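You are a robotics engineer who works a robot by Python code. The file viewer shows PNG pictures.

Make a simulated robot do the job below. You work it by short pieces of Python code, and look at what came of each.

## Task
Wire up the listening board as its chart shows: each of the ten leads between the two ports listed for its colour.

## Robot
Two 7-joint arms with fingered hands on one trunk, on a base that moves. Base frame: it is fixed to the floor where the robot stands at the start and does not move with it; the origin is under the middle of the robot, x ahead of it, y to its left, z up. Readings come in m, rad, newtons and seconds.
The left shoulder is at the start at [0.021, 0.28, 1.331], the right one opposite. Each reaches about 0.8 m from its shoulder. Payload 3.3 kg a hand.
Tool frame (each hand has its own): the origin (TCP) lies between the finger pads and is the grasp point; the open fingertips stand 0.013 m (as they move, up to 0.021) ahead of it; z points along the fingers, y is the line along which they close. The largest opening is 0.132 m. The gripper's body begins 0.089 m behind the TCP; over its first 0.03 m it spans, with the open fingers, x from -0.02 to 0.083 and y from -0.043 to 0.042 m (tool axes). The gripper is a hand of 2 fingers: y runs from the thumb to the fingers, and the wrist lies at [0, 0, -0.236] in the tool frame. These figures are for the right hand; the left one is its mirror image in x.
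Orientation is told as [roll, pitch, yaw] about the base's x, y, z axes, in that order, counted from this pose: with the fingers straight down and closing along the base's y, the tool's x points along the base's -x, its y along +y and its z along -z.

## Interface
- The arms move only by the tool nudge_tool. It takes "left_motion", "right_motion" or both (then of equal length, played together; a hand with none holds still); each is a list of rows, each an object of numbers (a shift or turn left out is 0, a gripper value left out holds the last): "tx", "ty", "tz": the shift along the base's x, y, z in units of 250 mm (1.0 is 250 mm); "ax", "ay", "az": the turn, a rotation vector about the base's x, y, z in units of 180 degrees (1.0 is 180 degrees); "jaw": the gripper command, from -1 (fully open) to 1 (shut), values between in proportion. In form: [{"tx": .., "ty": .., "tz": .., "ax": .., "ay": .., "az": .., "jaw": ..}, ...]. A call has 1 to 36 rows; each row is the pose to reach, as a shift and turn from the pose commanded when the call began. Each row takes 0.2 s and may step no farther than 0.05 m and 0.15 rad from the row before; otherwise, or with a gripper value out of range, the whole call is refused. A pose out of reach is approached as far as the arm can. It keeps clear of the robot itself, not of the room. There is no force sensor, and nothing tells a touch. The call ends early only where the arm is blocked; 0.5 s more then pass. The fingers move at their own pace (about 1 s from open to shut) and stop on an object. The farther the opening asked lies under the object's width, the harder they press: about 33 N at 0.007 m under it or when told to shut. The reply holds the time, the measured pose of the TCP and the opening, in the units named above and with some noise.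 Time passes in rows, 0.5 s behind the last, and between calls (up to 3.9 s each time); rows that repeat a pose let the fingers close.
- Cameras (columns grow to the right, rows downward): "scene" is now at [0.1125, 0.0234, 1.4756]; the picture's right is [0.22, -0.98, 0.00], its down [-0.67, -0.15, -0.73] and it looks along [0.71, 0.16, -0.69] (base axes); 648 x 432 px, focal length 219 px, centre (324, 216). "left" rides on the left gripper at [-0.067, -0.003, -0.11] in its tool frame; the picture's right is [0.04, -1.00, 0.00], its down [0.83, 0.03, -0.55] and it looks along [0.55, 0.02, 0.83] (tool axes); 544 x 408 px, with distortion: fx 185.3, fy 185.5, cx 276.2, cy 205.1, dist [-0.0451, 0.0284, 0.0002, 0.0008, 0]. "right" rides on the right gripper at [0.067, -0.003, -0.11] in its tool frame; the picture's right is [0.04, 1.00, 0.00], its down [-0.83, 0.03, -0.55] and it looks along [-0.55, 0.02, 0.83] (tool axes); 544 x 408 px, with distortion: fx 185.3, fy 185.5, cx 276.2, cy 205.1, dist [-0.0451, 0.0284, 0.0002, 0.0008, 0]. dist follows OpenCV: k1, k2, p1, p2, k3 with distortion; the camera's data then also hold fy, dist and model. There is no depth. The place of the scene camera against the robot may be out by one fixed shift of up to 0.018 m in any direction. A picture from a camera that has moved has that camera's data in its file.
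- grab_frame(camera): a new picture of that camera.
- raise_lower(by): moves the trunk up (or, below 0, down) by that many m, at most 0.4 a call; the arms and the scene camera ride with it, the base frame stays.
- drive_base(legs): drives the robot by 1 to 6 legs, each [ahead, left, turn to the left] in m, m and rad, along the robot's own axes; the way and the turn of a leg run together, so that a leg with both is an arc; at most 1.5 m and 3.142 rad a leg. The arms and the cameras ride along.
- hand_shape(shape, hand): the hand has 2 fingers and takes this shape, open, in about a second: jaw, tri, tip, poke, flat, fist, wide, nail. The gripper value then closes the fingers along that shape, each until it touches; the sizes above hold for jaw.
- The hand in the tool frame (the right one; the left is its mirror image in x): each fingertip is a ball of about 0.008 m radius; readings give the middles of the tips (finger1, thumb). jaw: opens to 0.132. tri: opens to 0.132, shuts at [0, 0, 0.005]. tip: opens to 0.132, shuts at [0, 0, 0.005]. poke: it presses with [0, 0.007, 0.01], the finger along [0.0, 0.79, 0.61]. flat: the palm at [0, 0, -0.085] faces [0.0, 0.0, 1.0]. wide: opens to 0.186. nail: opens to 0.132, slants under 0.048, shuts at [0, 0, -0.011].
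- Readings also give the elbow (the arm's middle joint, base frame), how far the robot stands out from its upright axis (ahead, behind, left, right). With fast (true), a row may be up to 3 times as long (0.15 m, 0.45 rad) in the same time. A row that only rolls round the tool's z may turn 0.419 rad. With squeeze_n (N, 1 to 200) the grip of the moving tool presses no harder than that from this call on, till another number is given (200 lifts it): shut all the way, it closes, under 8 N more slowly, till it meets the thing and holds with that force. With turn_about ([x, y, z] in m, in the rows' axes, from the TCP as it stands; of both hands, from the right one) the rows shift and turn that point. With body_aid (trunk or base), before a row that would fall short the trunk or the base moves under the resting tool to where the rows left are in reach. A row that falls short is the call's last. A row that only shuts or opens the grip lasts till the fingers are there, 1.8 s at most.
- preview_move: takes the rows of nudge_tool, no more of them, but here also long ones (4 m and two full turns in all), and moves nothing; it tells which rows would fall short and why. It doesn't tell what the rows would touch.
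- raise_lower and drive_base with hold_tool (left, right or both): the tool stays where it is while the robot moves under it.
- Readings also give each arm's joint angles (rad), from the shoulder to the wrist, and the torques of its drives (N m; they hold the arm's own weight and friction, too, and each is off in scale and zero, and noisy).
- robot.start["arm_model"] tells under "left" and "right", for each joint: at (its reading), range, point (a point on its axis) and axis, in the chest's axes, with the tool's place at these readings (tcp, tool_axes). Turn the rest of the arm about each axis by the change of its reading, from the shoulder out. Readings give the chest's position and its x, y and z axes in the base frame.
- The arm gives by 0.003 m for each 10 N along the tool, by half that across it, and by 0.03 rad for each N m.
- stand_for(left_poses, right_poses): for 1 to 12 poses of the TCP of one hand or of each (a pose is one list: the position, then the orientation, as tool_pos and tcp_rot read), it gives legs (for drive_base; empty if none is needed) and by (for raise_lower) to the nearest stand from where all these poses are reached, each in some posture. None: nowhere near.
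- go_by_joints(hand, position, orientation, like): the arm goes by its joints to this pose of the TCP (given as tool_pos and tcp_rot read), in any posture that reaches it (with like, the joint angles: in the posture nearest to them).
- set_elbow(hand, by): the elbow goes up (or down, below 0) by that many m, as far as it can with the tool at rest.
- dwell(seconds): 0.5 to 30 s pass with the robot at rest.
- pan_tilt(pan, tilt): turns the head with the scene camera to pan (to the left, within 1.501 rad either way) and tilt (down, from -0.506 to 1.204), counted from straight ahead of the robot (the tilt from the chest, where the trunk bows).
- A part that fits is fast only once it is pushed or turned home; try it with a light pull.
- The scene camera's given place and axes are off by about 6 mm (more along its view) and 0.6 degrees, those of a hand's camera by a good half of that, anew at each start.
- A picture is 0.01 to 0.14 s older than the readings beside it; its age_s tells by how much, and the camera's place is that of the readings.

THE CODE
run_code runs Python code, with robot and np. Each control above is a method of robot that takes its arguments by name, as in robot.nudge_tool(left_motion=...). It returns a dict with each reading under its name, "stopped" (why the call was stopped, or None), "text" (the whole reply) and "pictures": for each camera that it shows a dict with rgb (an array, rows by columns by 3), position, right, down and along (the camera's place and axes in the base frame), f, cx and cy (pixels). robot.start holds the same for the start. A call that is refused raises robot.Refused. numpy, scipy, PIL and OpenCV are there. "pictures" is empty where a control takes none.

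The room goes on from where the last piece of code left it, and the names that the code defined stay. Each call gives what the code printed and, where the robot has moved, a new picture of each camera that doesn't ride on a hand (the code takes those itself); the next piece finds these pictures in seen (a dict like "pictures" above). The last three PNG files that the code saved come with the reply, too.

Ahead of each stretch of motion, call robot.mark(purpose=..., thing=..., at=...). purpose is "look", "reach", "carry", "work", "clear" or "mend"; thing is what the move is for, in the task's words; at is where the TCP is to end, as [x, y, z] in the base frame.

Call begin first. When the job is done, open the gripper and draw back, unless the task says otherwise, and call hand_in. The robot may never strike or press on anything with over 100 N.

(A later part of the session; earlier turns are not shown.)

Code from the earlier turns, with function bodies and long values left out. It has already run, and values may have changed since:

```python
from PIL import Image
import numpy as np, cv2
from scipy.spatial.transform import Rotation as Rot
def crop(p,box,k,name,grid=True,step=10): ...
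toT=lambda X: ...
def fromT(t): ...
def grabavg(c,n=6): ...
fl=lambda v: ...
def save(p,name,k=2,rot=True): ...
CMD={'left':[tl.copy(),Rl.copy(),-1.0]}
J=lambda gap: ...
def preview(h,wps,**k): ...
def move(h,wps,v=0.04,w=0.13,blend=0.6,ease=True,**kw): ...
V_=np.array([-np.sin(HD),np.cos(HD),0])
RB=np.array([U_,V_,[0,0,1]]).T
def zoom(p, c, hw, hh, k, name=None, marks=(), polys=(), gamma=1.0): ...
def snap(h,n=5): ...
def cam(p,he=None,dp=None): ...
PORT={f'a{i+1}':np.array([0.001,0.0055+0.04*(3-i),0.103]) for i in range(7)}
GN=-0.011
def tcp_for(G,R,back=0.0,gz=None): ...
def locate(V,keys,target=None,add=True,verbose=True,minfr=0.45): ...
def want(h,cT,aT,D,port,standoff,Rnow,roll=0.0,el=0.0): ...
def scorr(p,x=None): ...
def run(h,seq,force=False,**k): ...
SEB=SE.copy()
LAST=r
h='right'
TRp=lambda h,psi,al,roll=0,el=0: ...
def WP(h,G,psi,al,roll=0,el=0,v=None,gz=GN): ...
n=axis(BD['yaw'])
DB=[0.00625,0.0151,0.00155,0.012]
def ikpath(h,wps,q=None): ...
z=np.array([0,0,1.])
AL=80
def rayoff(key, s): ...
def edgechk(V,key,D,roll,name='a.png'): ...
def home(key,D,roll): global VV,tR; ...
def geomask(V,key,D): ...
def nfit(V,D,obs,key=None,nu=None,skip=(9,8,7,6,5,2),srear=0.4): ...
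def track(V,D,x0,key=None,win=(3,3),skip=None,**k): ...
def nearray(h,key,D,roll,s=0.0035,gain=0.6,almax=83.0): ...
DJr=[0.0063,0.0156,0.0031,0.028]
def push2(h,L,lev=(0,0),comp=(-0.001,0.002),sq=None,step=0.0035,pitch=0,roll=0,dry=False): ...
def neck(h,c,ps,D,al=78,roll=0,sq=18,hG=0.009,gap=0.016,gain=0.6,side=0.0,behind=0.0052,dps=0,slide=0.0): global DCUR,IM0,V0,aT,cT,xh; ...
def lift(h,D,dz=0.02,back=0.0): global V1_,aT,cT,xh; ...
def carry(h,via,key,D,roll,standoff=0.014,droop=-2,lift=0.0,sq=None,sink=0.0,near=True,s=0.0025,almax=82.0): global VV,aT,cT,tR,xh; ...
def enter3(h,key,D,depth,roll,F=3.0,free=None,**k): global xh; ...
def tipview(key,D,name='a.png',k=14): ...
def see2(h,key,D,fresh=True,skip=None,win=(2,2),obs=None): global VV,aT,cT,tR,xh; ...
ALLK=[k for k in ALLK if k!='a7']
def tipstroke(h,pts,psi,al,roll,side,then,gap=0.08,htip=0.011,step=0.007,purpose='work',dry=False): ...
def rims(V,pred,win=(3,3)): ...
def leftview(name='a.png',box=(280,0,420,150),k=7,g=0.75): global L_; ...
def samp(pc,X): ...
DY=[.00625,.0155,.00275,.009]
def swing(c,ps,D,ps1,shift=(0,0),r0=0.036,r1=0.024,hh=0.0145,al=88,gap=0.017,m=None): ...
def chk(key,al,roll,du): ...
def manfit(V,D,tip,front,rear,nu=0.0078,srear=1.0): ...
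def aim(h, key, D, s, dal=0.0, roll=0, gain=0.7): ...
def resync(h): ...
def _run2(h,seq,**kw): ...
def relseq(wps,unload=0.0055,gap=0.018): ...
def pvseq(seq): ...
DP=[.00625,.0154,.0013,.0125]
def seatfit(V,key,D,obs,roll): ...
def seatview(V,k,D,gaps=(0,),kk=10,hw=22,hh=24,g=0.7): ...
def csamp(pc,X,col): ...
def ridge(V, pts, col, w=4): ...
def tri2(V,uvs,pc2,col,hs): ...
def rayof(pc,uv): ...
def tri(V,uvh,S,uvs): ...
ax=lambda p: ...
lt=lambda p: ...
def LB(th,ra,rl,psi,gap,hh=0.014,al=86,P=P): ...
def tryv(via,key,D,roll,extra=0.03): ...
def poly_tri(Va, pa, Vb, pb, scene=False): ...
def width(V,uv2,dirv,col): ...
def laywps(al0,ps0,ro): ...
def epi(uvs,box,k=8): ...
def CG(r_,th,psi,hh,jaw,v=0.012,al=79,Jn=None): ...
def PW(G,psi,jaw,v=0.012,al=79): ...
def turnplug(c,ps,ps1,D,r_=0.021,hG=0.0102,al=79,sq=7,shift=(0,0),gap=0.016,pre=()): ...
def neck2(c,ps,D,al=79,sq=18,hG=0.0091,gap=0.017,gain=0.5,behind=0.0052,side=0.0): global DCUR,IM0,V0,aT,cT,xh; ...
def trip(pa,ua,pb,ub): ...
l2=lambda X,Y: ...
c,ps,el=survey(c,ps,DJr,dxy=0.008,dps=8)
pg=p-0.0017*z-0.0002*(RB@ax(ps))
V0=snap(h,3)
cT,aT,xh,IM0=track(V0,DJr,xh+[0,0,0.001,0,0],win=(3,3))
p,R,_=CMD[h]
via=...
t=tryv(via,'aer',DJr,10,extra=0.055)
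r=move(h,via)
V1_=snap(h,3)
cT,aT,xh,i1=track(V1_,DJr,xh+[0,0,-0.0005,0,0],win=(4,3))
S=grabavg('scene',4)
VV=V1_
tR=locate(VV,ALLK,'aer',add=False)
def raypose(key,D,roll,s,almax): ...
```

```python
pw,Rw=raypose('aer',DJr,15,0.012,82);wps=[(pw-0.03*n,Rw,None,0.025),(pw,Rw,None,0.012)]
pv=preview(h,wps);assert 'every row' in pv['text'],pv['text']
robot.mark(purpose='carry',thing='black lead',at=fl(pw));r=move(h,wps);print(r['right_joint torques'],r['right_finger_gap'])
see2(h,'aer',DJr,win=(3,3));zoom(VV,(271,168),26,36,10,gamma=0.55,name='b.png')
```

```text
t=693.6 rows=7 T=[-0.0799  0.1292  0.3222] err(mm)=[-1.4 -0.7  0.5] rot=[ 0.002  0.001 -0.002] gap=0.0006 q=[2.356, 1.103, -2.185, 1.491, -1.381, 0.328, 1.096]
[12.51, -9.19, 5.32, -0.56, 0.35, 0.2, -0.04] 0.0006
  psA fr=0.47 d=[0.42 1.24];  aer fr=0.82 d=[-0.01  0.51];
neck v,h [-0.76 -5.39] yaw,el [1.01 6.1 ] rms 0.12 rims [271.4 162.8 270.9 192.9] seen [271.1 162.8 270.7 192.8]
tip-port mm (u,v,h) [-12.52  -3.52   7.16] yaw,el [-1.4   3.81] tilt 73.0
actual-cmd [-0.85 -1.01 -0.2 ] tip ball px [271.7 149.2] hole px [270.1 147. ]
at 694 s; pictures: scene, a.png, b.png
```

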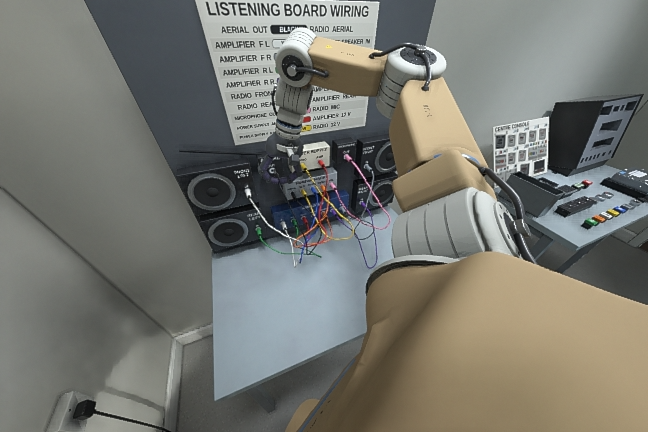

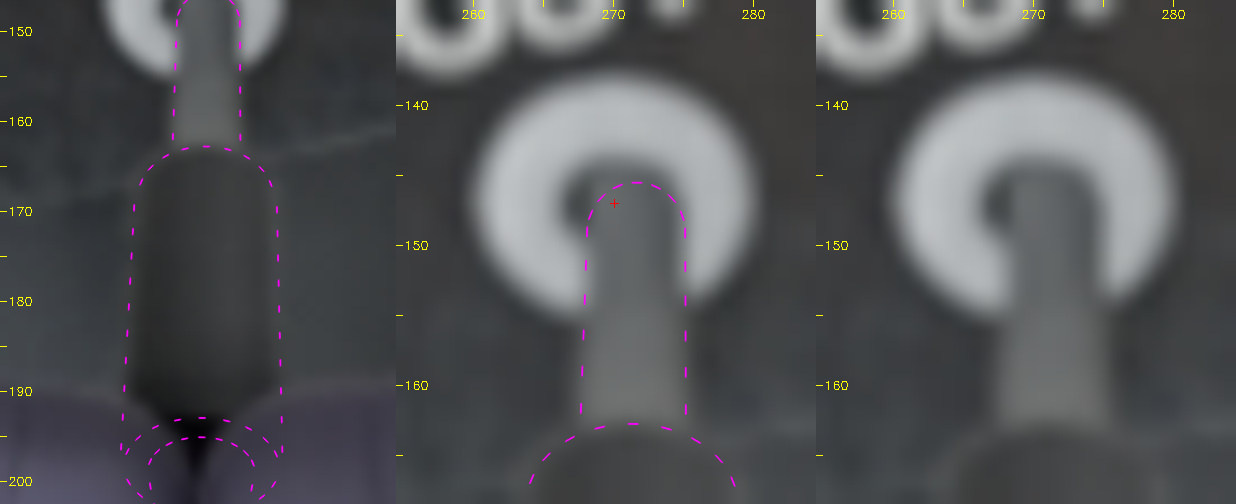

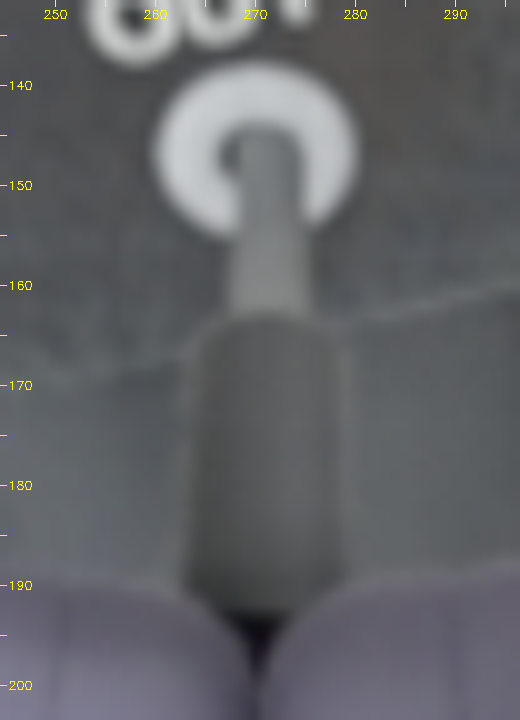

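```python
DK=np.array([.0063,.0156,.0031,.0298])
see2(h,'aer',DK,fresh=False,win=(2,2))
```

```text
psA fr=0.47 d=[0.42 1.24];  aer fr=0.82 d=[-0.01  0.51];
neck v,h [-0.74 -5.27] yaw,el [0.98 5.59] rms 0.11 rims [271.4 162.9 270.9 192.7] seen [271.4 162.9 270.9 192.7]
tip-port mm (u,v,h) [-10.68  -3.46   6.87] yaw,el [-1.3   3.31] tilt 73.0
actual-cmd [-0.85 -1.01 -0.2 ] tip ball px [271.7 148.3] hole px [270.1 147. ]
at 694 s; pictures: a.png
```

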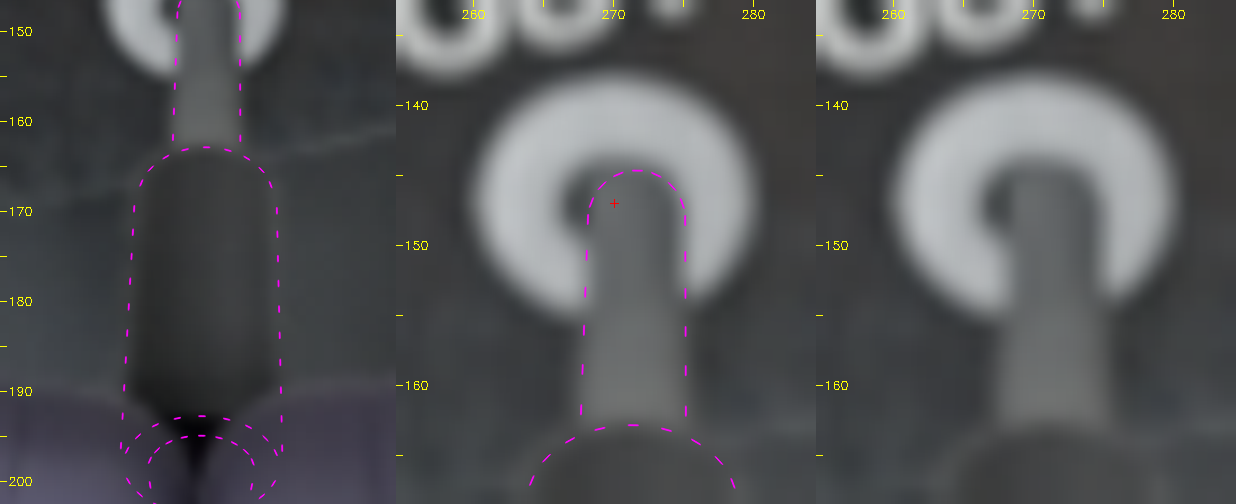

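```python
nearray(h,'aer',DK,15,s=0.003,almax=82,gain=0.8);print(LAST['right_finger_gap'],LAST['right_joint torques'])
```

```text
t=694.4 rows=2 T=[-0.0716  0.132   0.3167] err(mm)=[-0.7  0.3 -1.8] rot=[ 0.001 -0.003 -0.   ] gap=0.0006 q=[2.332, 1.084, -2.19, 1.45, -1.36, 0.333, 1.07]
wrist u -0.103
  psA fr=0.55 d=[ 0.7  -0.17];  aer fr=0.85 d=[ 1.14 -0.4 ];
neck v,h [-1.14 -5.24] yaw,el [1.39 5.51] rms 0.1 rims [271.6 162.9 271.4 192.7] seen [271.4 162.9 270.9 192.7]
tip-port mm (u,v,h) [-2.89 -0.7   3.16] yaw,el [-0.4   3.68] tilt 73.0
actual-cmd [-0.55 -0.65 -0.99] tip ball px [271.7 148.4] hole px [271.8 147.7]
0.0006 [13.02, -8.04, 5.43, -0.24, 0.47, 0.07, -0.05]
at 694 s; pictures: scene, a.png
```

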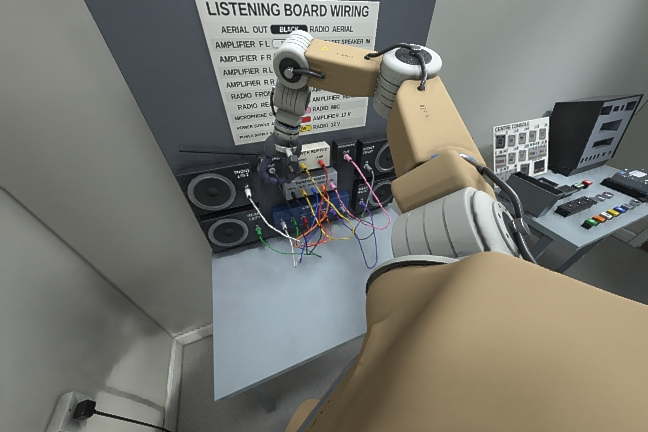

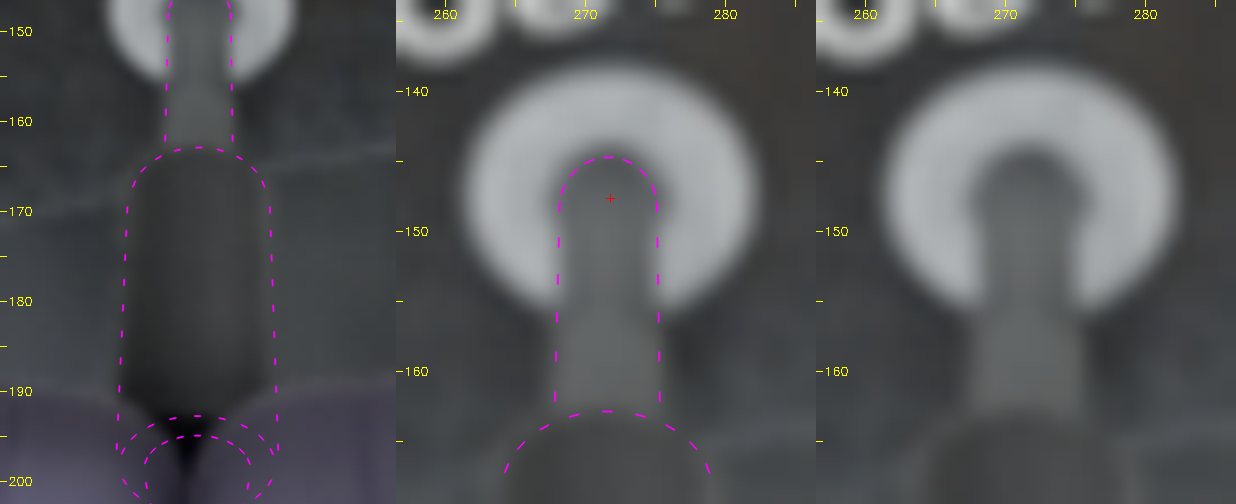

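```python
r=enter3(h,'aer',DK,0.013,15);see2(h,'aer',DK,win=(4,3));print(LAST['right_finger_gap']);zoom(VV,(271,168),26,36,10,gamma=0.55,name='b.png')
```

```text
t=696.4 rows=8 T=[-0.0574  0.1329  0.3195] err(mm)=[-2.2  1.  -0.6] rot=[ 0.001 -0.003 -0.   ] gap=0.0 q=[2.302, 1.035, -2.203, 1.335, -1.347, 0.372, 1.005]
[14.73, -8.71, 5.4, -0.88, 0.81, -0.52, -0.05]
  psA fr=0.55 d=[-0.44 -0.69];  aer fr=0.82 d=[ 0.85 -0.81];
neck v,h [-0.81 -6.33] yaw,el [-0.17 -0.01] rms 0.09 rims [272.1 166.7 271.  193.3] seen [271.9 166.3 271.4 193.3]
tip-port mm (u,v,h) [12.46  0.85 -1.97] yaw,el [-0.49 -2.08] tilt 73.1
actual-cmd [-1.01  0.19 -0.7 ] tip ball px [272.9 154.7] hole px [273.1 158.9]
0.0
at 696 s; pictures: scene, a.png, b.png
```

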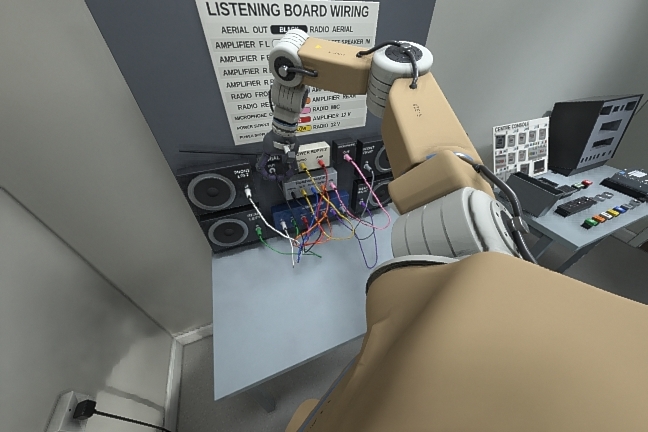

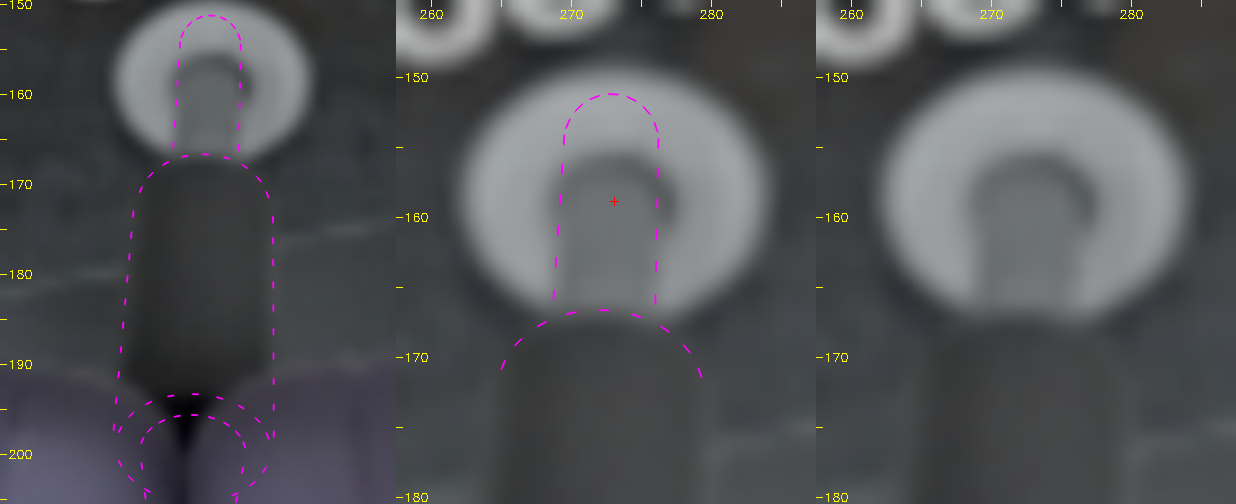

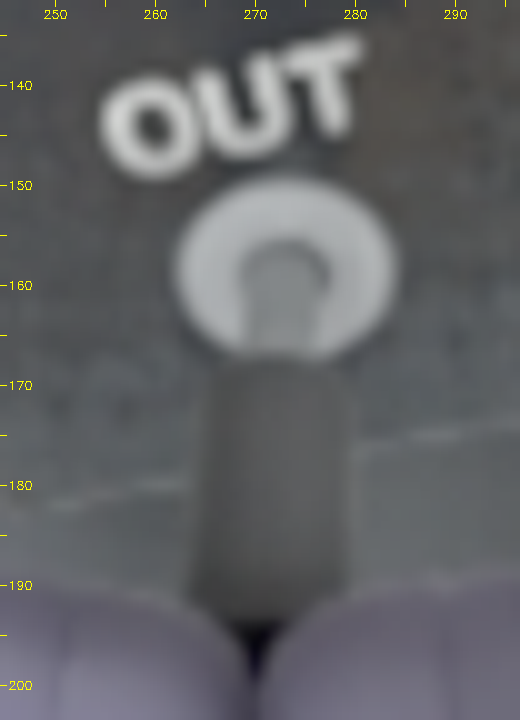

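```python
im=seatfit(VV,'aer',DK,np.array([272.1,166.7,271.0,193.4]),15)
DCUR=DK
r=push2(h,0.0218,lev=(-0.0004,-0.0004),comp=(-0.0008,0.0012),sq=24,pitch=0,roll=15);print(r['right_finger_gap']);home('aer',DK,15);zoom(VV,(271,178),26,30,12,gamma=0.5,name='b.png')
```

```text
gap mm 20.8 nose up deg -3.3 nose left -1.3 res [ 0.2  0.  -0.  -0. ]
shoulder in tool frame [-3.7 -0.9 -7.1]
t=698.2 rows=7 T=[-0.0382  0.1321  0.3197] err(mm)=[-4.9  1.1 -1.2] rot=[-0.003  0.002  0.   ] gap=0.0 q=[2.253, 0.965, -2.231, 1.173, -1.328, 0.436, 0.916]
[19.47, -7.27, 5.56, -2.83, 1.94, -2.32, -0.1]
0.0
  psA fr=0.45 d=[0.51 0.29];  aer fr=0.50 d=[ 0.52 -0.38];
actual-cmd [-4.67  0.55 -2.05]
home pred [271.92 165.84 271.44 193.98] seen [166.5 192.9] gap mm by front, rear rim [ 0.9 -1. ]
at 698 s; pictures: scene, a.png, b.png
```

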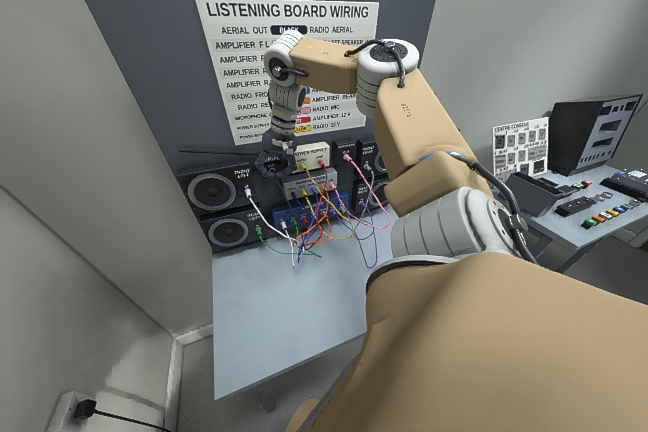

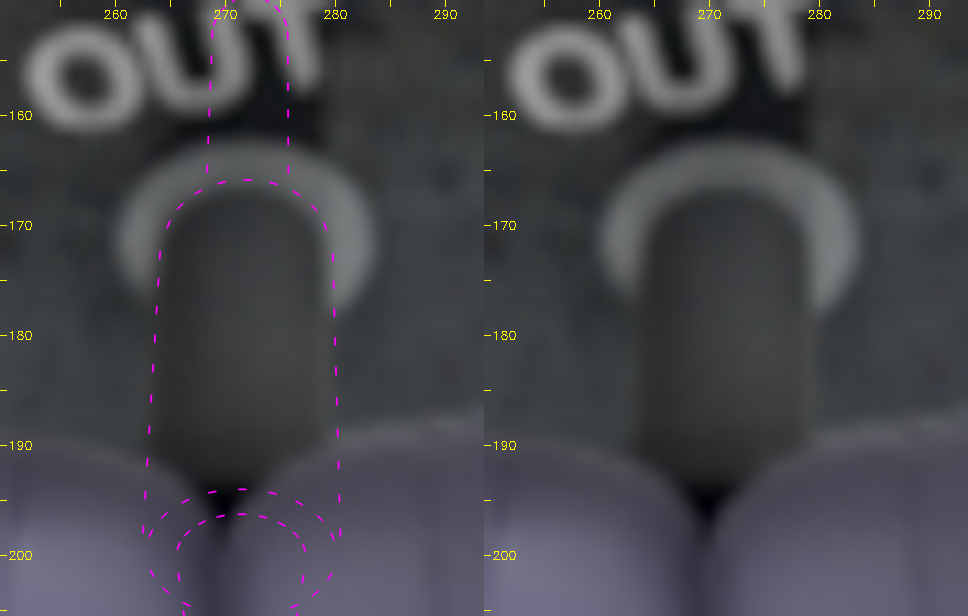

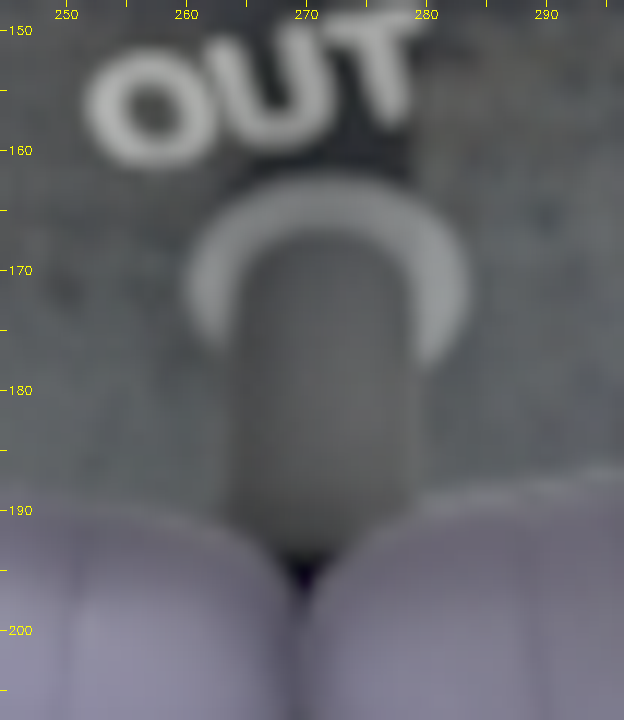

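```python
Vprev=VV
r=push2(h,0.003,lev=(0,0),comp=(-0.0003,0.0004),sq=24,pitch=0,roll=15);print(r['right_finger_gap']);home('aer',DK,15)
Image.fromarray(np.hstack([zoom(Vprev,(271,178),20,26,12,gamma=0.5),zoom(VV,(271,178),20,26,12,gamma=0.5)])).save('b.png')
```

```text
t=698.7 rows=1 T=[-0.0369  0.1322  0.3196] err(mm)=[-6.6  1.5 -1.7] rot=[0.    0.008 0.001] gap=0.0 q=[2.248, 0.956, -2.236, 1.154, -1.328, 0.447, 0.906]
[20.85, -8.98, 6.06, -3.87, 2.64, -2.89, -0.16]
0.0
  psA fr=0.45 d=[1.03 0.11];  aer fr=0.60 d=[0.93 0.09];
actual-cmd [-6.45  0.94 -1.98]
home pred [272.17 167.15 271.74 195.78] seen [167.  193.3] gap mm by front, rear rim [-0.2 -2.3]
at 699 s; pictures: scene, a.png, b.png
```

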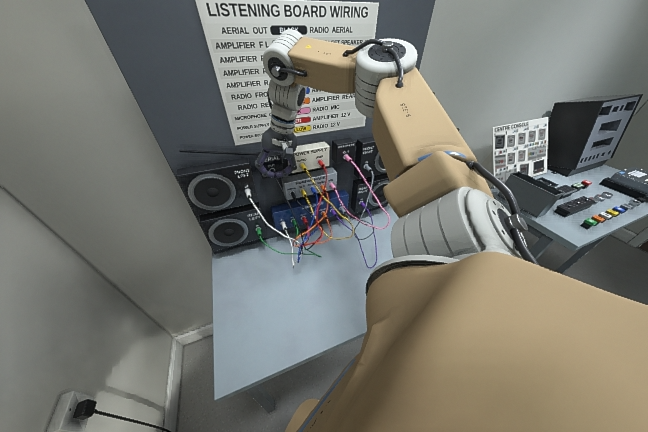

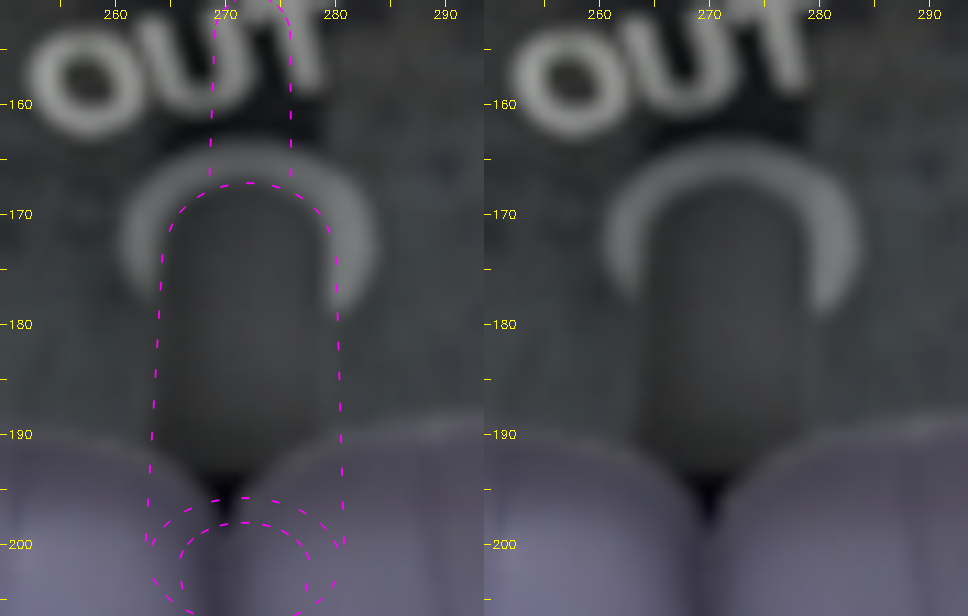

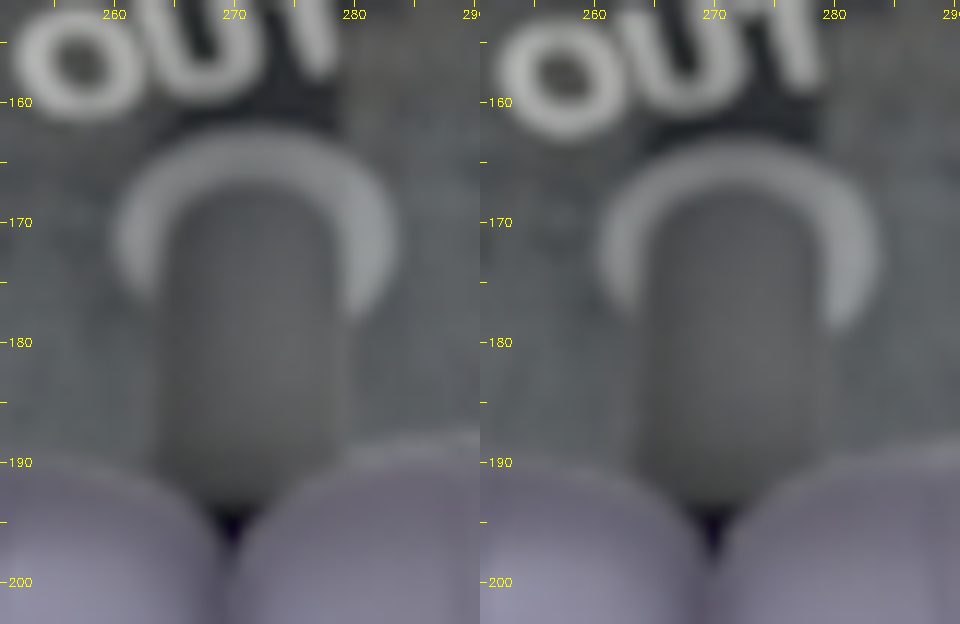

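```python
Vprev=VV
r=push2(h,0.0025,lev=(0,-0.001),comp=(-0.0002,0.0),sq=24,pitch=0,roll=15);print(r['right_finger_gap']);home('aer',DK,15)
Image.fromarray(np.hstack([zoom(Vprev,(271,178),20,26,12,gamma=0.5),zoom(VV,(271,178),20,26,12,gamma=0.5)])).save('b.png')
for V_i in (Vprev,VV):
    I=V_i['rgb'][::-1,::-1];print(I[159:172,270:274].mean((1,2)).round(0))
```

```text
t=699.2 rows=1 T=[-0.0374  0.1314  0.3175] err(mm)=[-9.6  1.  -3.2] rot=[0.    0.008 0.001] gap=0.0 q=[2.241, 0.949, -2.239, 1.134, -1.325, 0.456, 0.895]
[21.71, -7.37, 5.86, -4.74, 3.24, -4.39, -0.15]
0.0
  psA fr=0.45 d=[-1.   -1.32];  aer fr=0.57 d=[-0.08 -1.5 ];
actual-cmd [-8.34  0.93 -1.71]
home pred [271.84 167.33 271.34 196.12] seen [166.9 193.5] gap mm by front, rear rim [-0.5 -2.4]
[49. 26. 10.  7. 21. 43. 56. 55. 38. 27. 27. 28. 29.]
[50. 28. 12.  7. 18. 40. 57. 57. 38. 27. 27. 28. 29.]
at 699 s; pictures: scene, a.png, b.png
```

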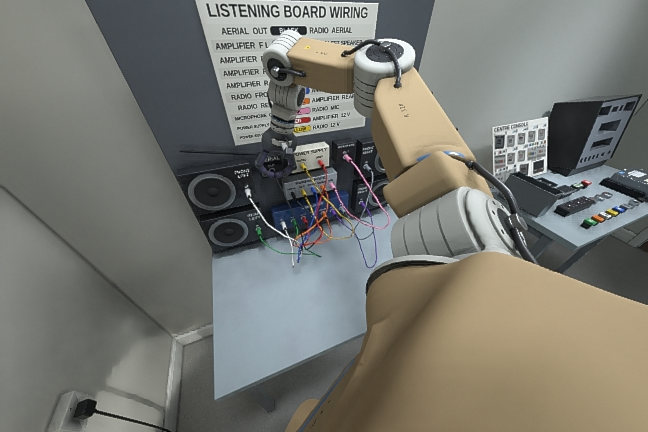

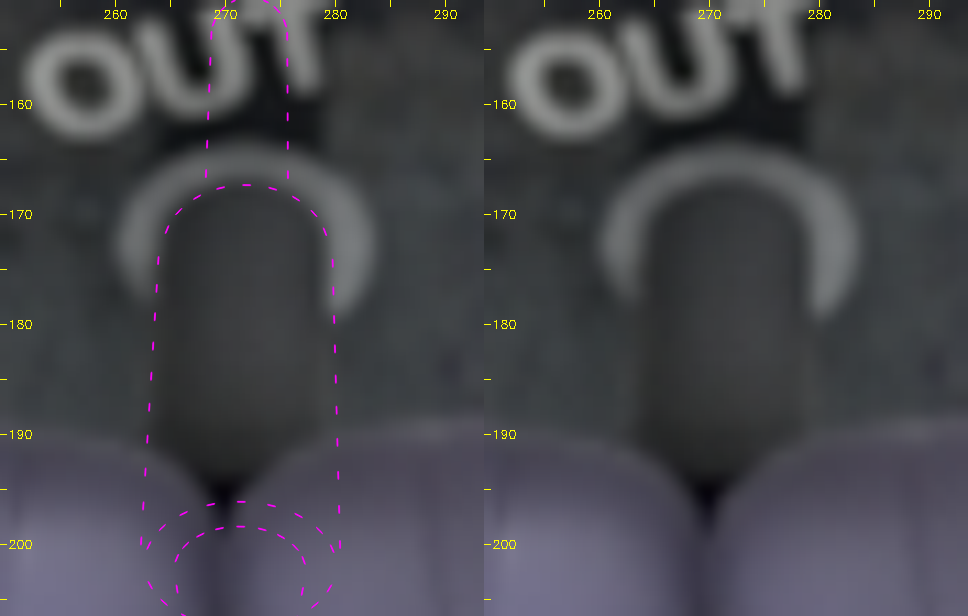

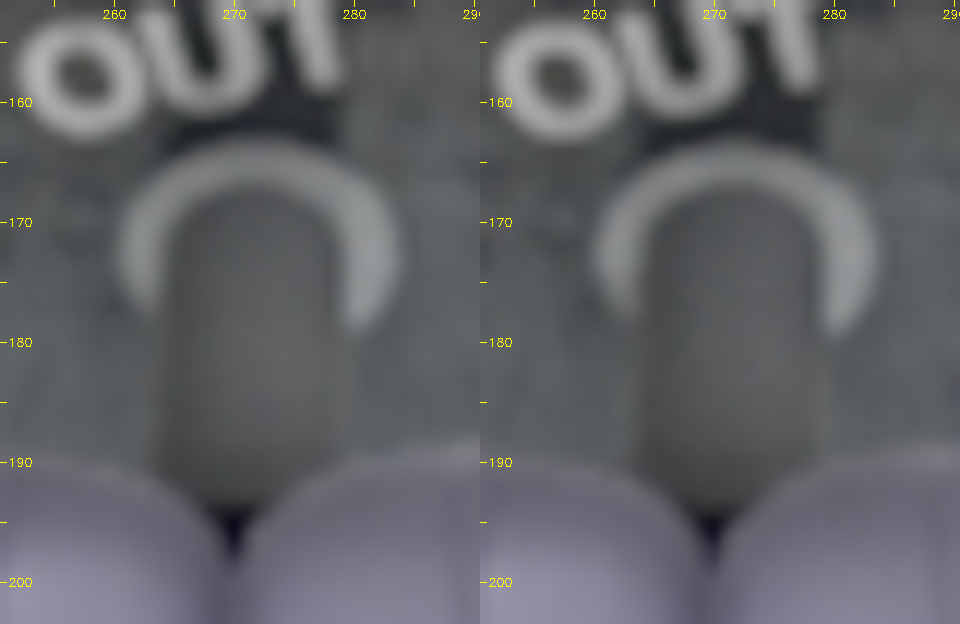

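```python
V=snap(h,8);save(V,'a.png',2);S=grabavg('scene',10);Sc=scorr(S,SEB);crop(S,(235,140,405,290),7,'b.png',grid=False)
```

```text
at 699 s; pictures: a.png, b.png
```

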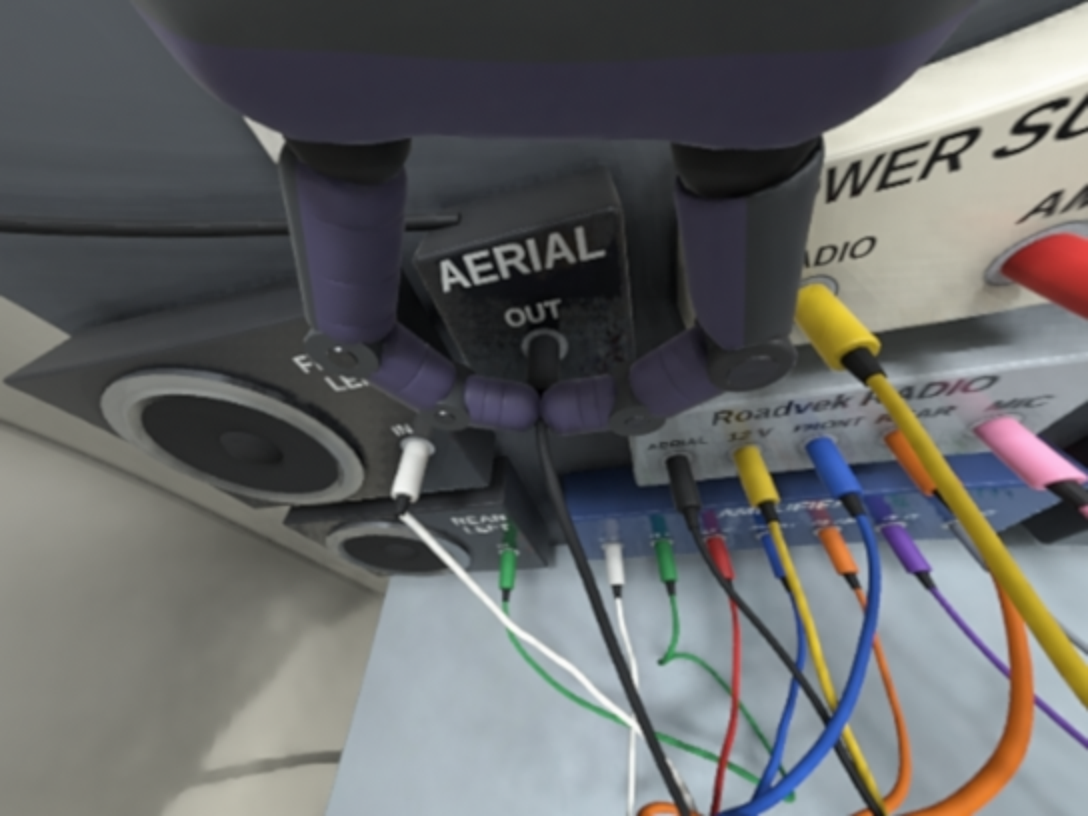

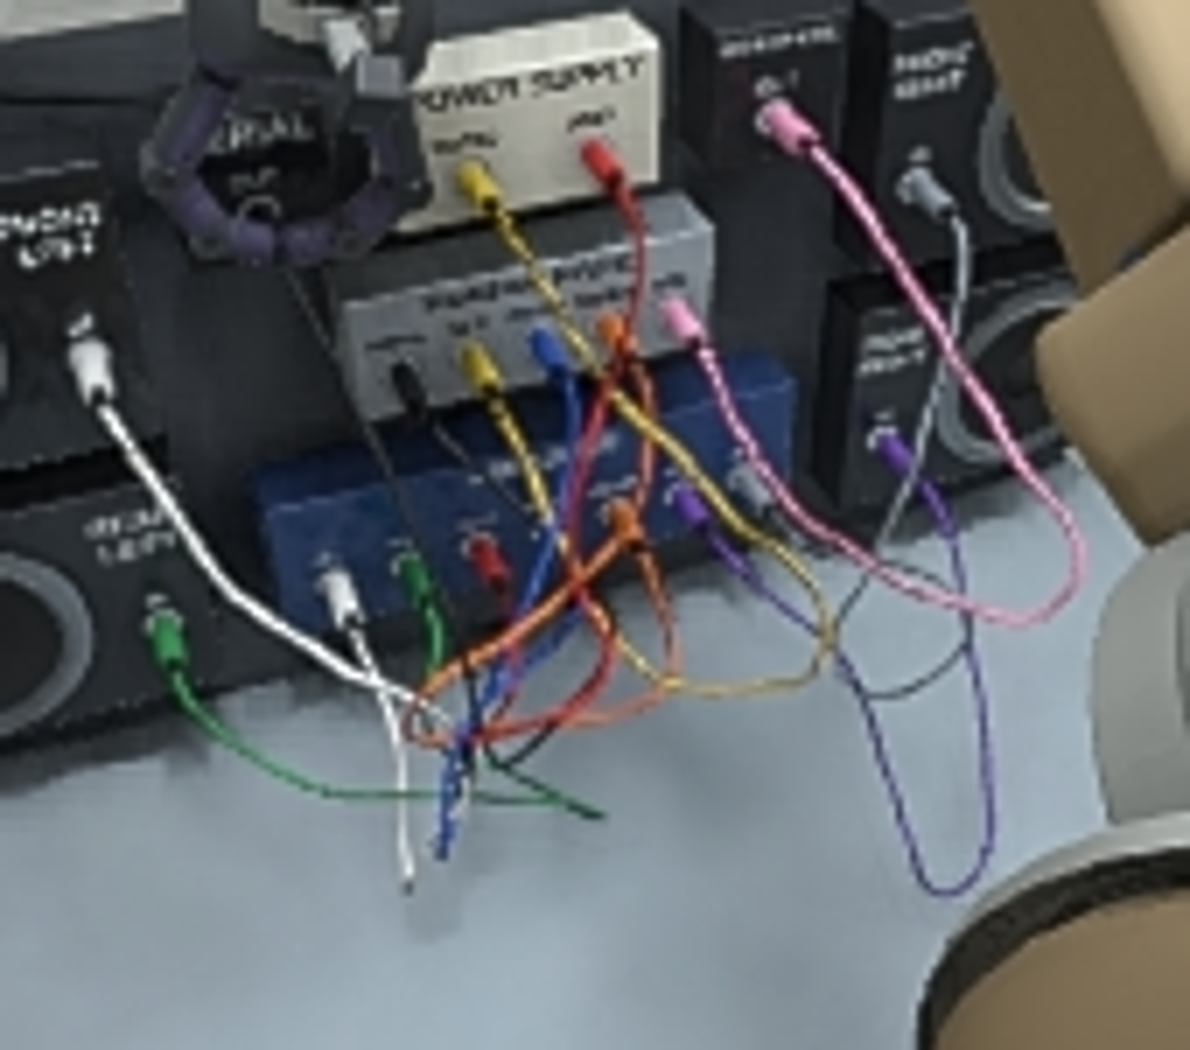

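```python
locate(V,['aer','psA'],'aer',add=False)
MOD=dict(a1=DJr,a2=DJr,a3=DY,a4=DB,a5=DB,a6=DJr,a7=DJr,FL=DJr,RL=DJr,FR=DJr,RR=DJr,r1=DJr,r2=DY,r3=DB,r4=DB,r5=DP,psR=DY,psA=DY,mic=DP,aer=DJr)
def sheet(V,keys,name,kk=7,hw=20,hh=22,cols=4):
    T=[]
    for k in keys:
        a,b=seatview(V,k,MOD[k],kk=kk,hw=hw,hh=hh);im=np.hstack([a,b]).copy();cv2.putText(im,k,(im.shape[1]//2-30,im.shape[0]-8),0,0.8,(0,255,255),2);T.append(im)
    while len(T)%cols:T.append(T[0]*0)
    Image.fromarray(np.vstack([np.hstack(T[i:i+cols]) for i in range(0,len(T),cols)])).save(name)
sheet(V,['FL','r1','r2','r3','r4','r5'],'a.png',kk=8,hw=22,hh=24,cols=2);sheet(V,['RL','a1','a2','a3','a4','a5','a6','psR'],'b.png',kk=10,hw=16,hh=16,cols=2)
PR=np.array(PORT['RR']);Gn=PR+[-0.0312-0.0045-0.005,0,0]
def RRpath(ro=25,al=57):
    R=TRp(h,0,al,ro);pg=tcp_for(Gn,R,gz=GN)
    return [WP(h,(-0.14,0.11,0.365),-2,72,roll=16),WP(h,(-0.2,-0.04,0.385),0,72,roll=22),WP(h,(-0.19,-0.22,0.35),12,68,roll=24),WP(h,(-0.16,-0.27,0.24),12,62,roll=ro),(pg-0.04*R[:,2]-0.012*n,R,None,0.025),(pg,R,None),(pg+0.012*n,R,None)]
w=RRpath();pvseq(relseq(w,0.0085,gap=0.017));ikpath(h,w)
```

```text
aer fr=0.60 d=[-0.07 -1.49];  psA fr=0.47 d=[-1.02 -1.36];
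28 right hand would fall short: row 9, 10, 11, 12, 13, 14, 15, 16, 17, 18, 19, 20, 21, 22, 23, 24, 25, 26, 27, 28 (row 9: joint 1, 5 at its end (1 is at the shoulder); short by 0.038 m and 0.035 rad; another posture of the arm reaches the last pose; with body_aid the robot looks for a place from which 
[-0.137  0.113  0.355] [ 2.75  1.25 -2.33  2.02 -1.45  0.16  1.47] margin 0.02 elbow [-0.31 -0.15  0.58]
[-0.197 -0.036  0.375] [ 1.07  2.2  -0.68  2.14 -1.24  0.49  1.05] margin 0.23 elbow [-0.46 -0.25  0.58]
[-0.187 -0.215  0.341] [ 0.92  2.31 -1.21  1.43 -1.04  0.91  0.08] margin 0.26 elbow [-0.48 -0.24  0.6 ]
[-0.156 -0.265  0.231] [ 1.21  2.1  -1.69  1.12 -0.79  0.9  -0.04] margin 0.47 elbow [-0.44 -0.26  0.53]
[-0.066 -0.217  0.127] [ 1.87  1.97 -2.26  1.13 -0.52  0.47  0.23] margin 0.31 elbow [-0.41 -0.24  0.44]
[-0.032 -0.202  0.097] [ 0.7   1.52 -2.14  0.84  0.67  0.47  1.23] margin 0.43 elbow [-0.33 -0.19  0.45]
[-0.02  -0.202  0.097] [ 0.6   1.46 -2.07  0.71  0.71  0.5   1.32] margin 0.5 elbow [-0.33 -0.18  0.43]
at 699 s; pictures: scene, a.png, b.png
```

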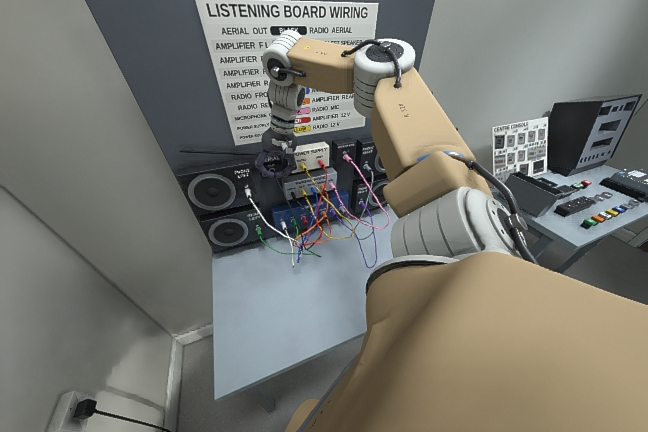

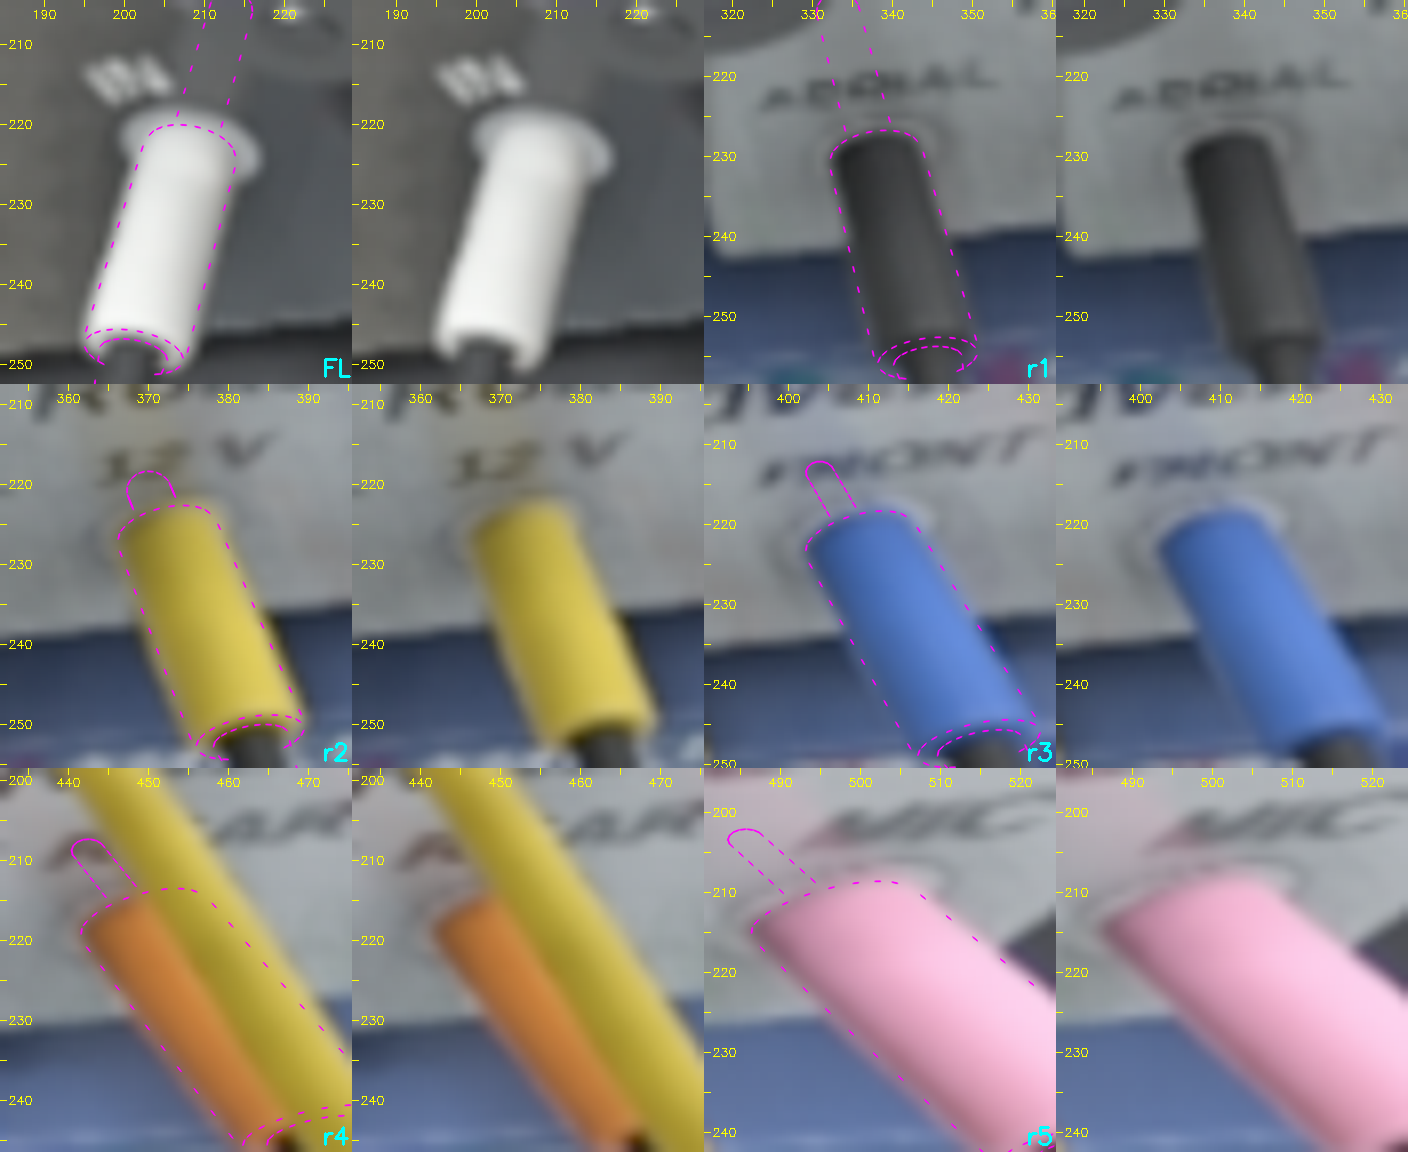

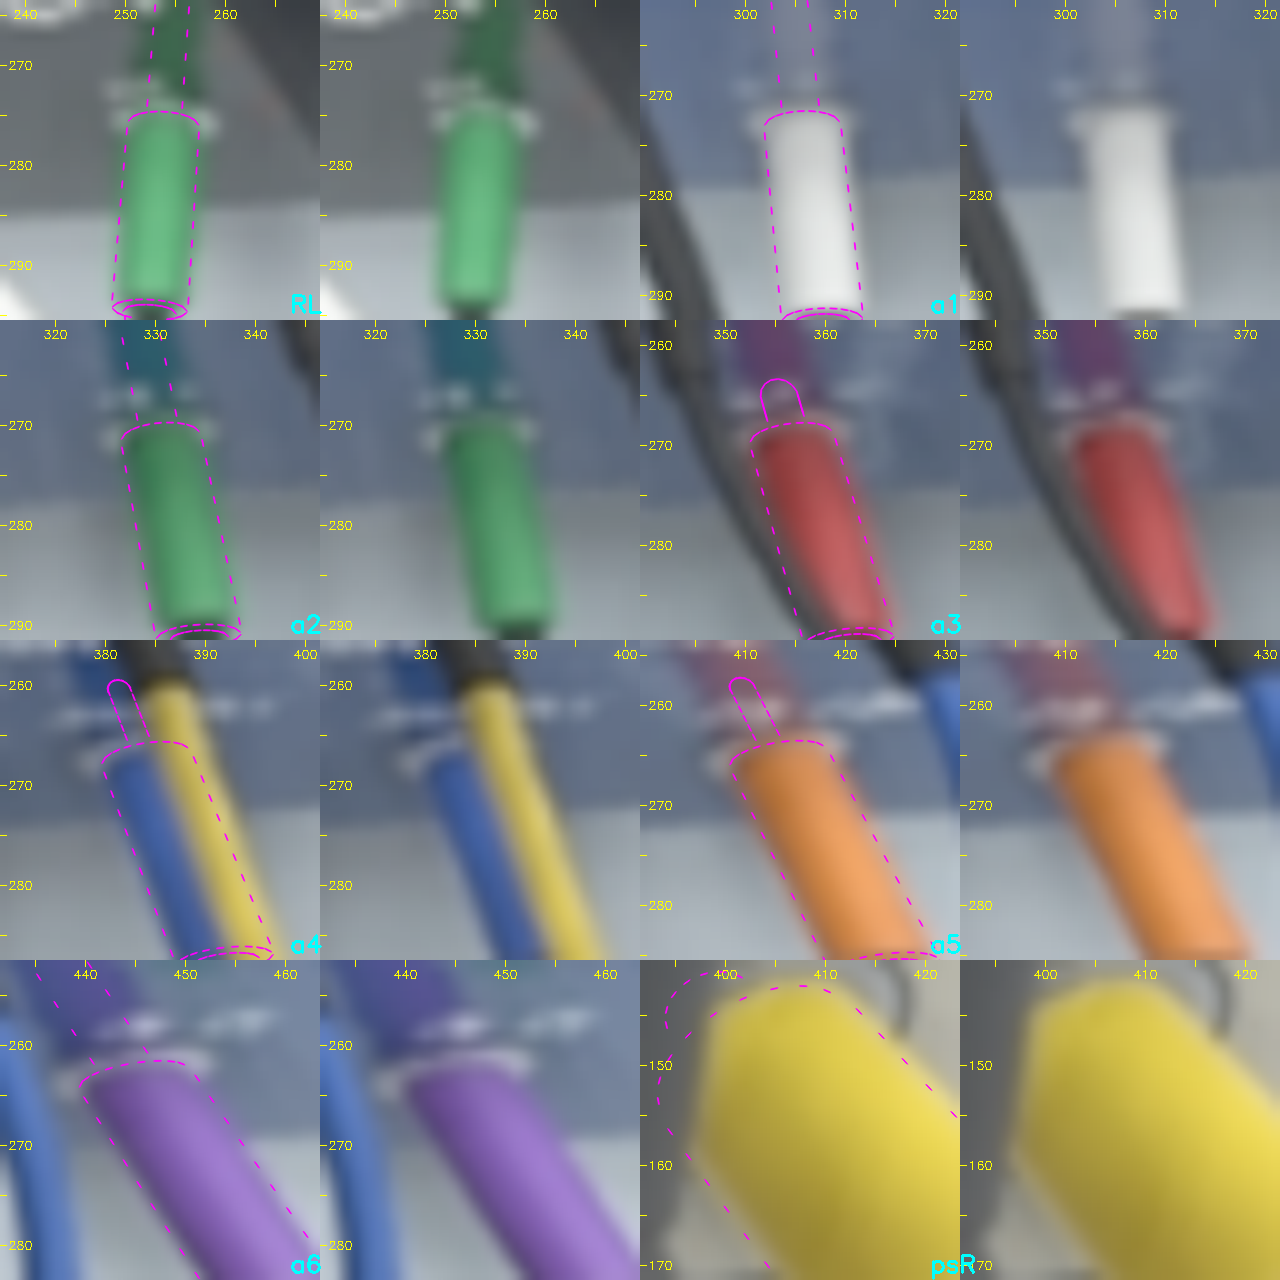

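```python
def RRpath2(r1,r2,a1,a2,ps1,ro=25,al=57,u1=-0.12,h2=0.37):
    R=TRp(h,0,al,ro);pg=tcp_for(Gn,R,gz=GN)
    return [WP(h,(u1,0.09,0.365),ps1*0.4,a1,roll=r1),WP(h,(-0.15,-0.05,h2),ps1,a2,roll=r2),WP(h,(-0.16,-0.21,0.35),ps1*.7+4,68,roll=r2),WP(h,(-0.16,-0.27,0.24),12,62,roll=ro+3),(pg-0.04*R[:,2]-0.012*n,R,None,0.025),(pg,R,None),(pg+0.012*n,R,None)]
for args in [(25,35,76,74,0),(28,42,78,78,0),(25,35,76,74,20),(25,35,80,82,10),(30,45,72,68,20),(22,30,76,76,30)]:
    print(args,end=' ');pvseq(relseq(RRpath2(*args),0.0085,gap=0.017))
```

```text
(25, 35, 76, 74, 0) 27 right hand would fall short: row 8, 9, 10, 11, 12, 13, 14, 15, 16, 17, 18, 19, 20, 21, 22, 23, 24, 25, 26, 27 (row 8: joint 1, 5 at its end (1 is at the shoulder); short by 0.012 m and 0.035 rad; another posture of the arm reaches the last pose; with body_aid the robot looks for a place from which t
(28, 42, 78, 78, 0) 27 right hand would fall short: row 8, 9, 10, 11, 12, 13, 14, 15, 16, 17, 18, 19, 20, 21, 22, 23, 24, 25, 26, 27 (row 8: joint 1, 5 at its end (1 is at the shoulder); short by 0.007 m and 0.017 rad; another posture of the arm reaches the last pose; with body_aid the robot looks for a place from which t
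(25, 35, 76, 74, 20) 27 right hand would fall short: row 8, 9, 10, 11, 12, 13, 14, 15, 16, 17, 18, 19, 20, 21, 22, 23, 24, 25, 26, 27 (row 8: joint 1, 3, 5 at its end (1 is at the shoulder); short by 0.005 m and 0.017 rad; another posture of the arm reaches the last pose; with body_aid the robot looks for a place from whic
(25, 35, 80, 82, 10) 27 right hand would fall short: row 8, 9, 10, 11, 12, 13, 14, 15, 16, 17, 18, 19, 20, 21, 22, 23, 24, 25, 26, 27 (row 8: joint 1, 3, 5 at its end (1 is at the shoulder); short by 0.008 m and 0.017 rad; another posture of the arm reaches the last pose; with body_aid the robot looks for a place from whic
(30, 45, 72, 68, 20) 28 right hand would fall short: row 9, 10, 11, 12, 13, 14, 15, 16, 17, 18, 19, 20, 21, 22, 23, 24, 25, 26, 27, 28 (row 9: joint 1, 5 at its end (1 is at the shoulder); short by 0.022 m and 0.07 rad; another posture of the arm reaches the last pose; with body_aid the robot looks for a place from which t
(22, 30, 76, 76, 30) 27 right hand would fall short: row 9, 10, 11, 12, 13, 14, 15, 16, 17, 18, 19, 20, 21, 22, 23, 24, 25, 26, 27 (row 9: joint 1, 3, 5 at its end (1 is at the shoulder); short by 0.036 m and 0.087 rad; another posture of the arm reaches the last pose; with body_aid the robot looks for a place from which t
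at 699 s; pictures: scene
```

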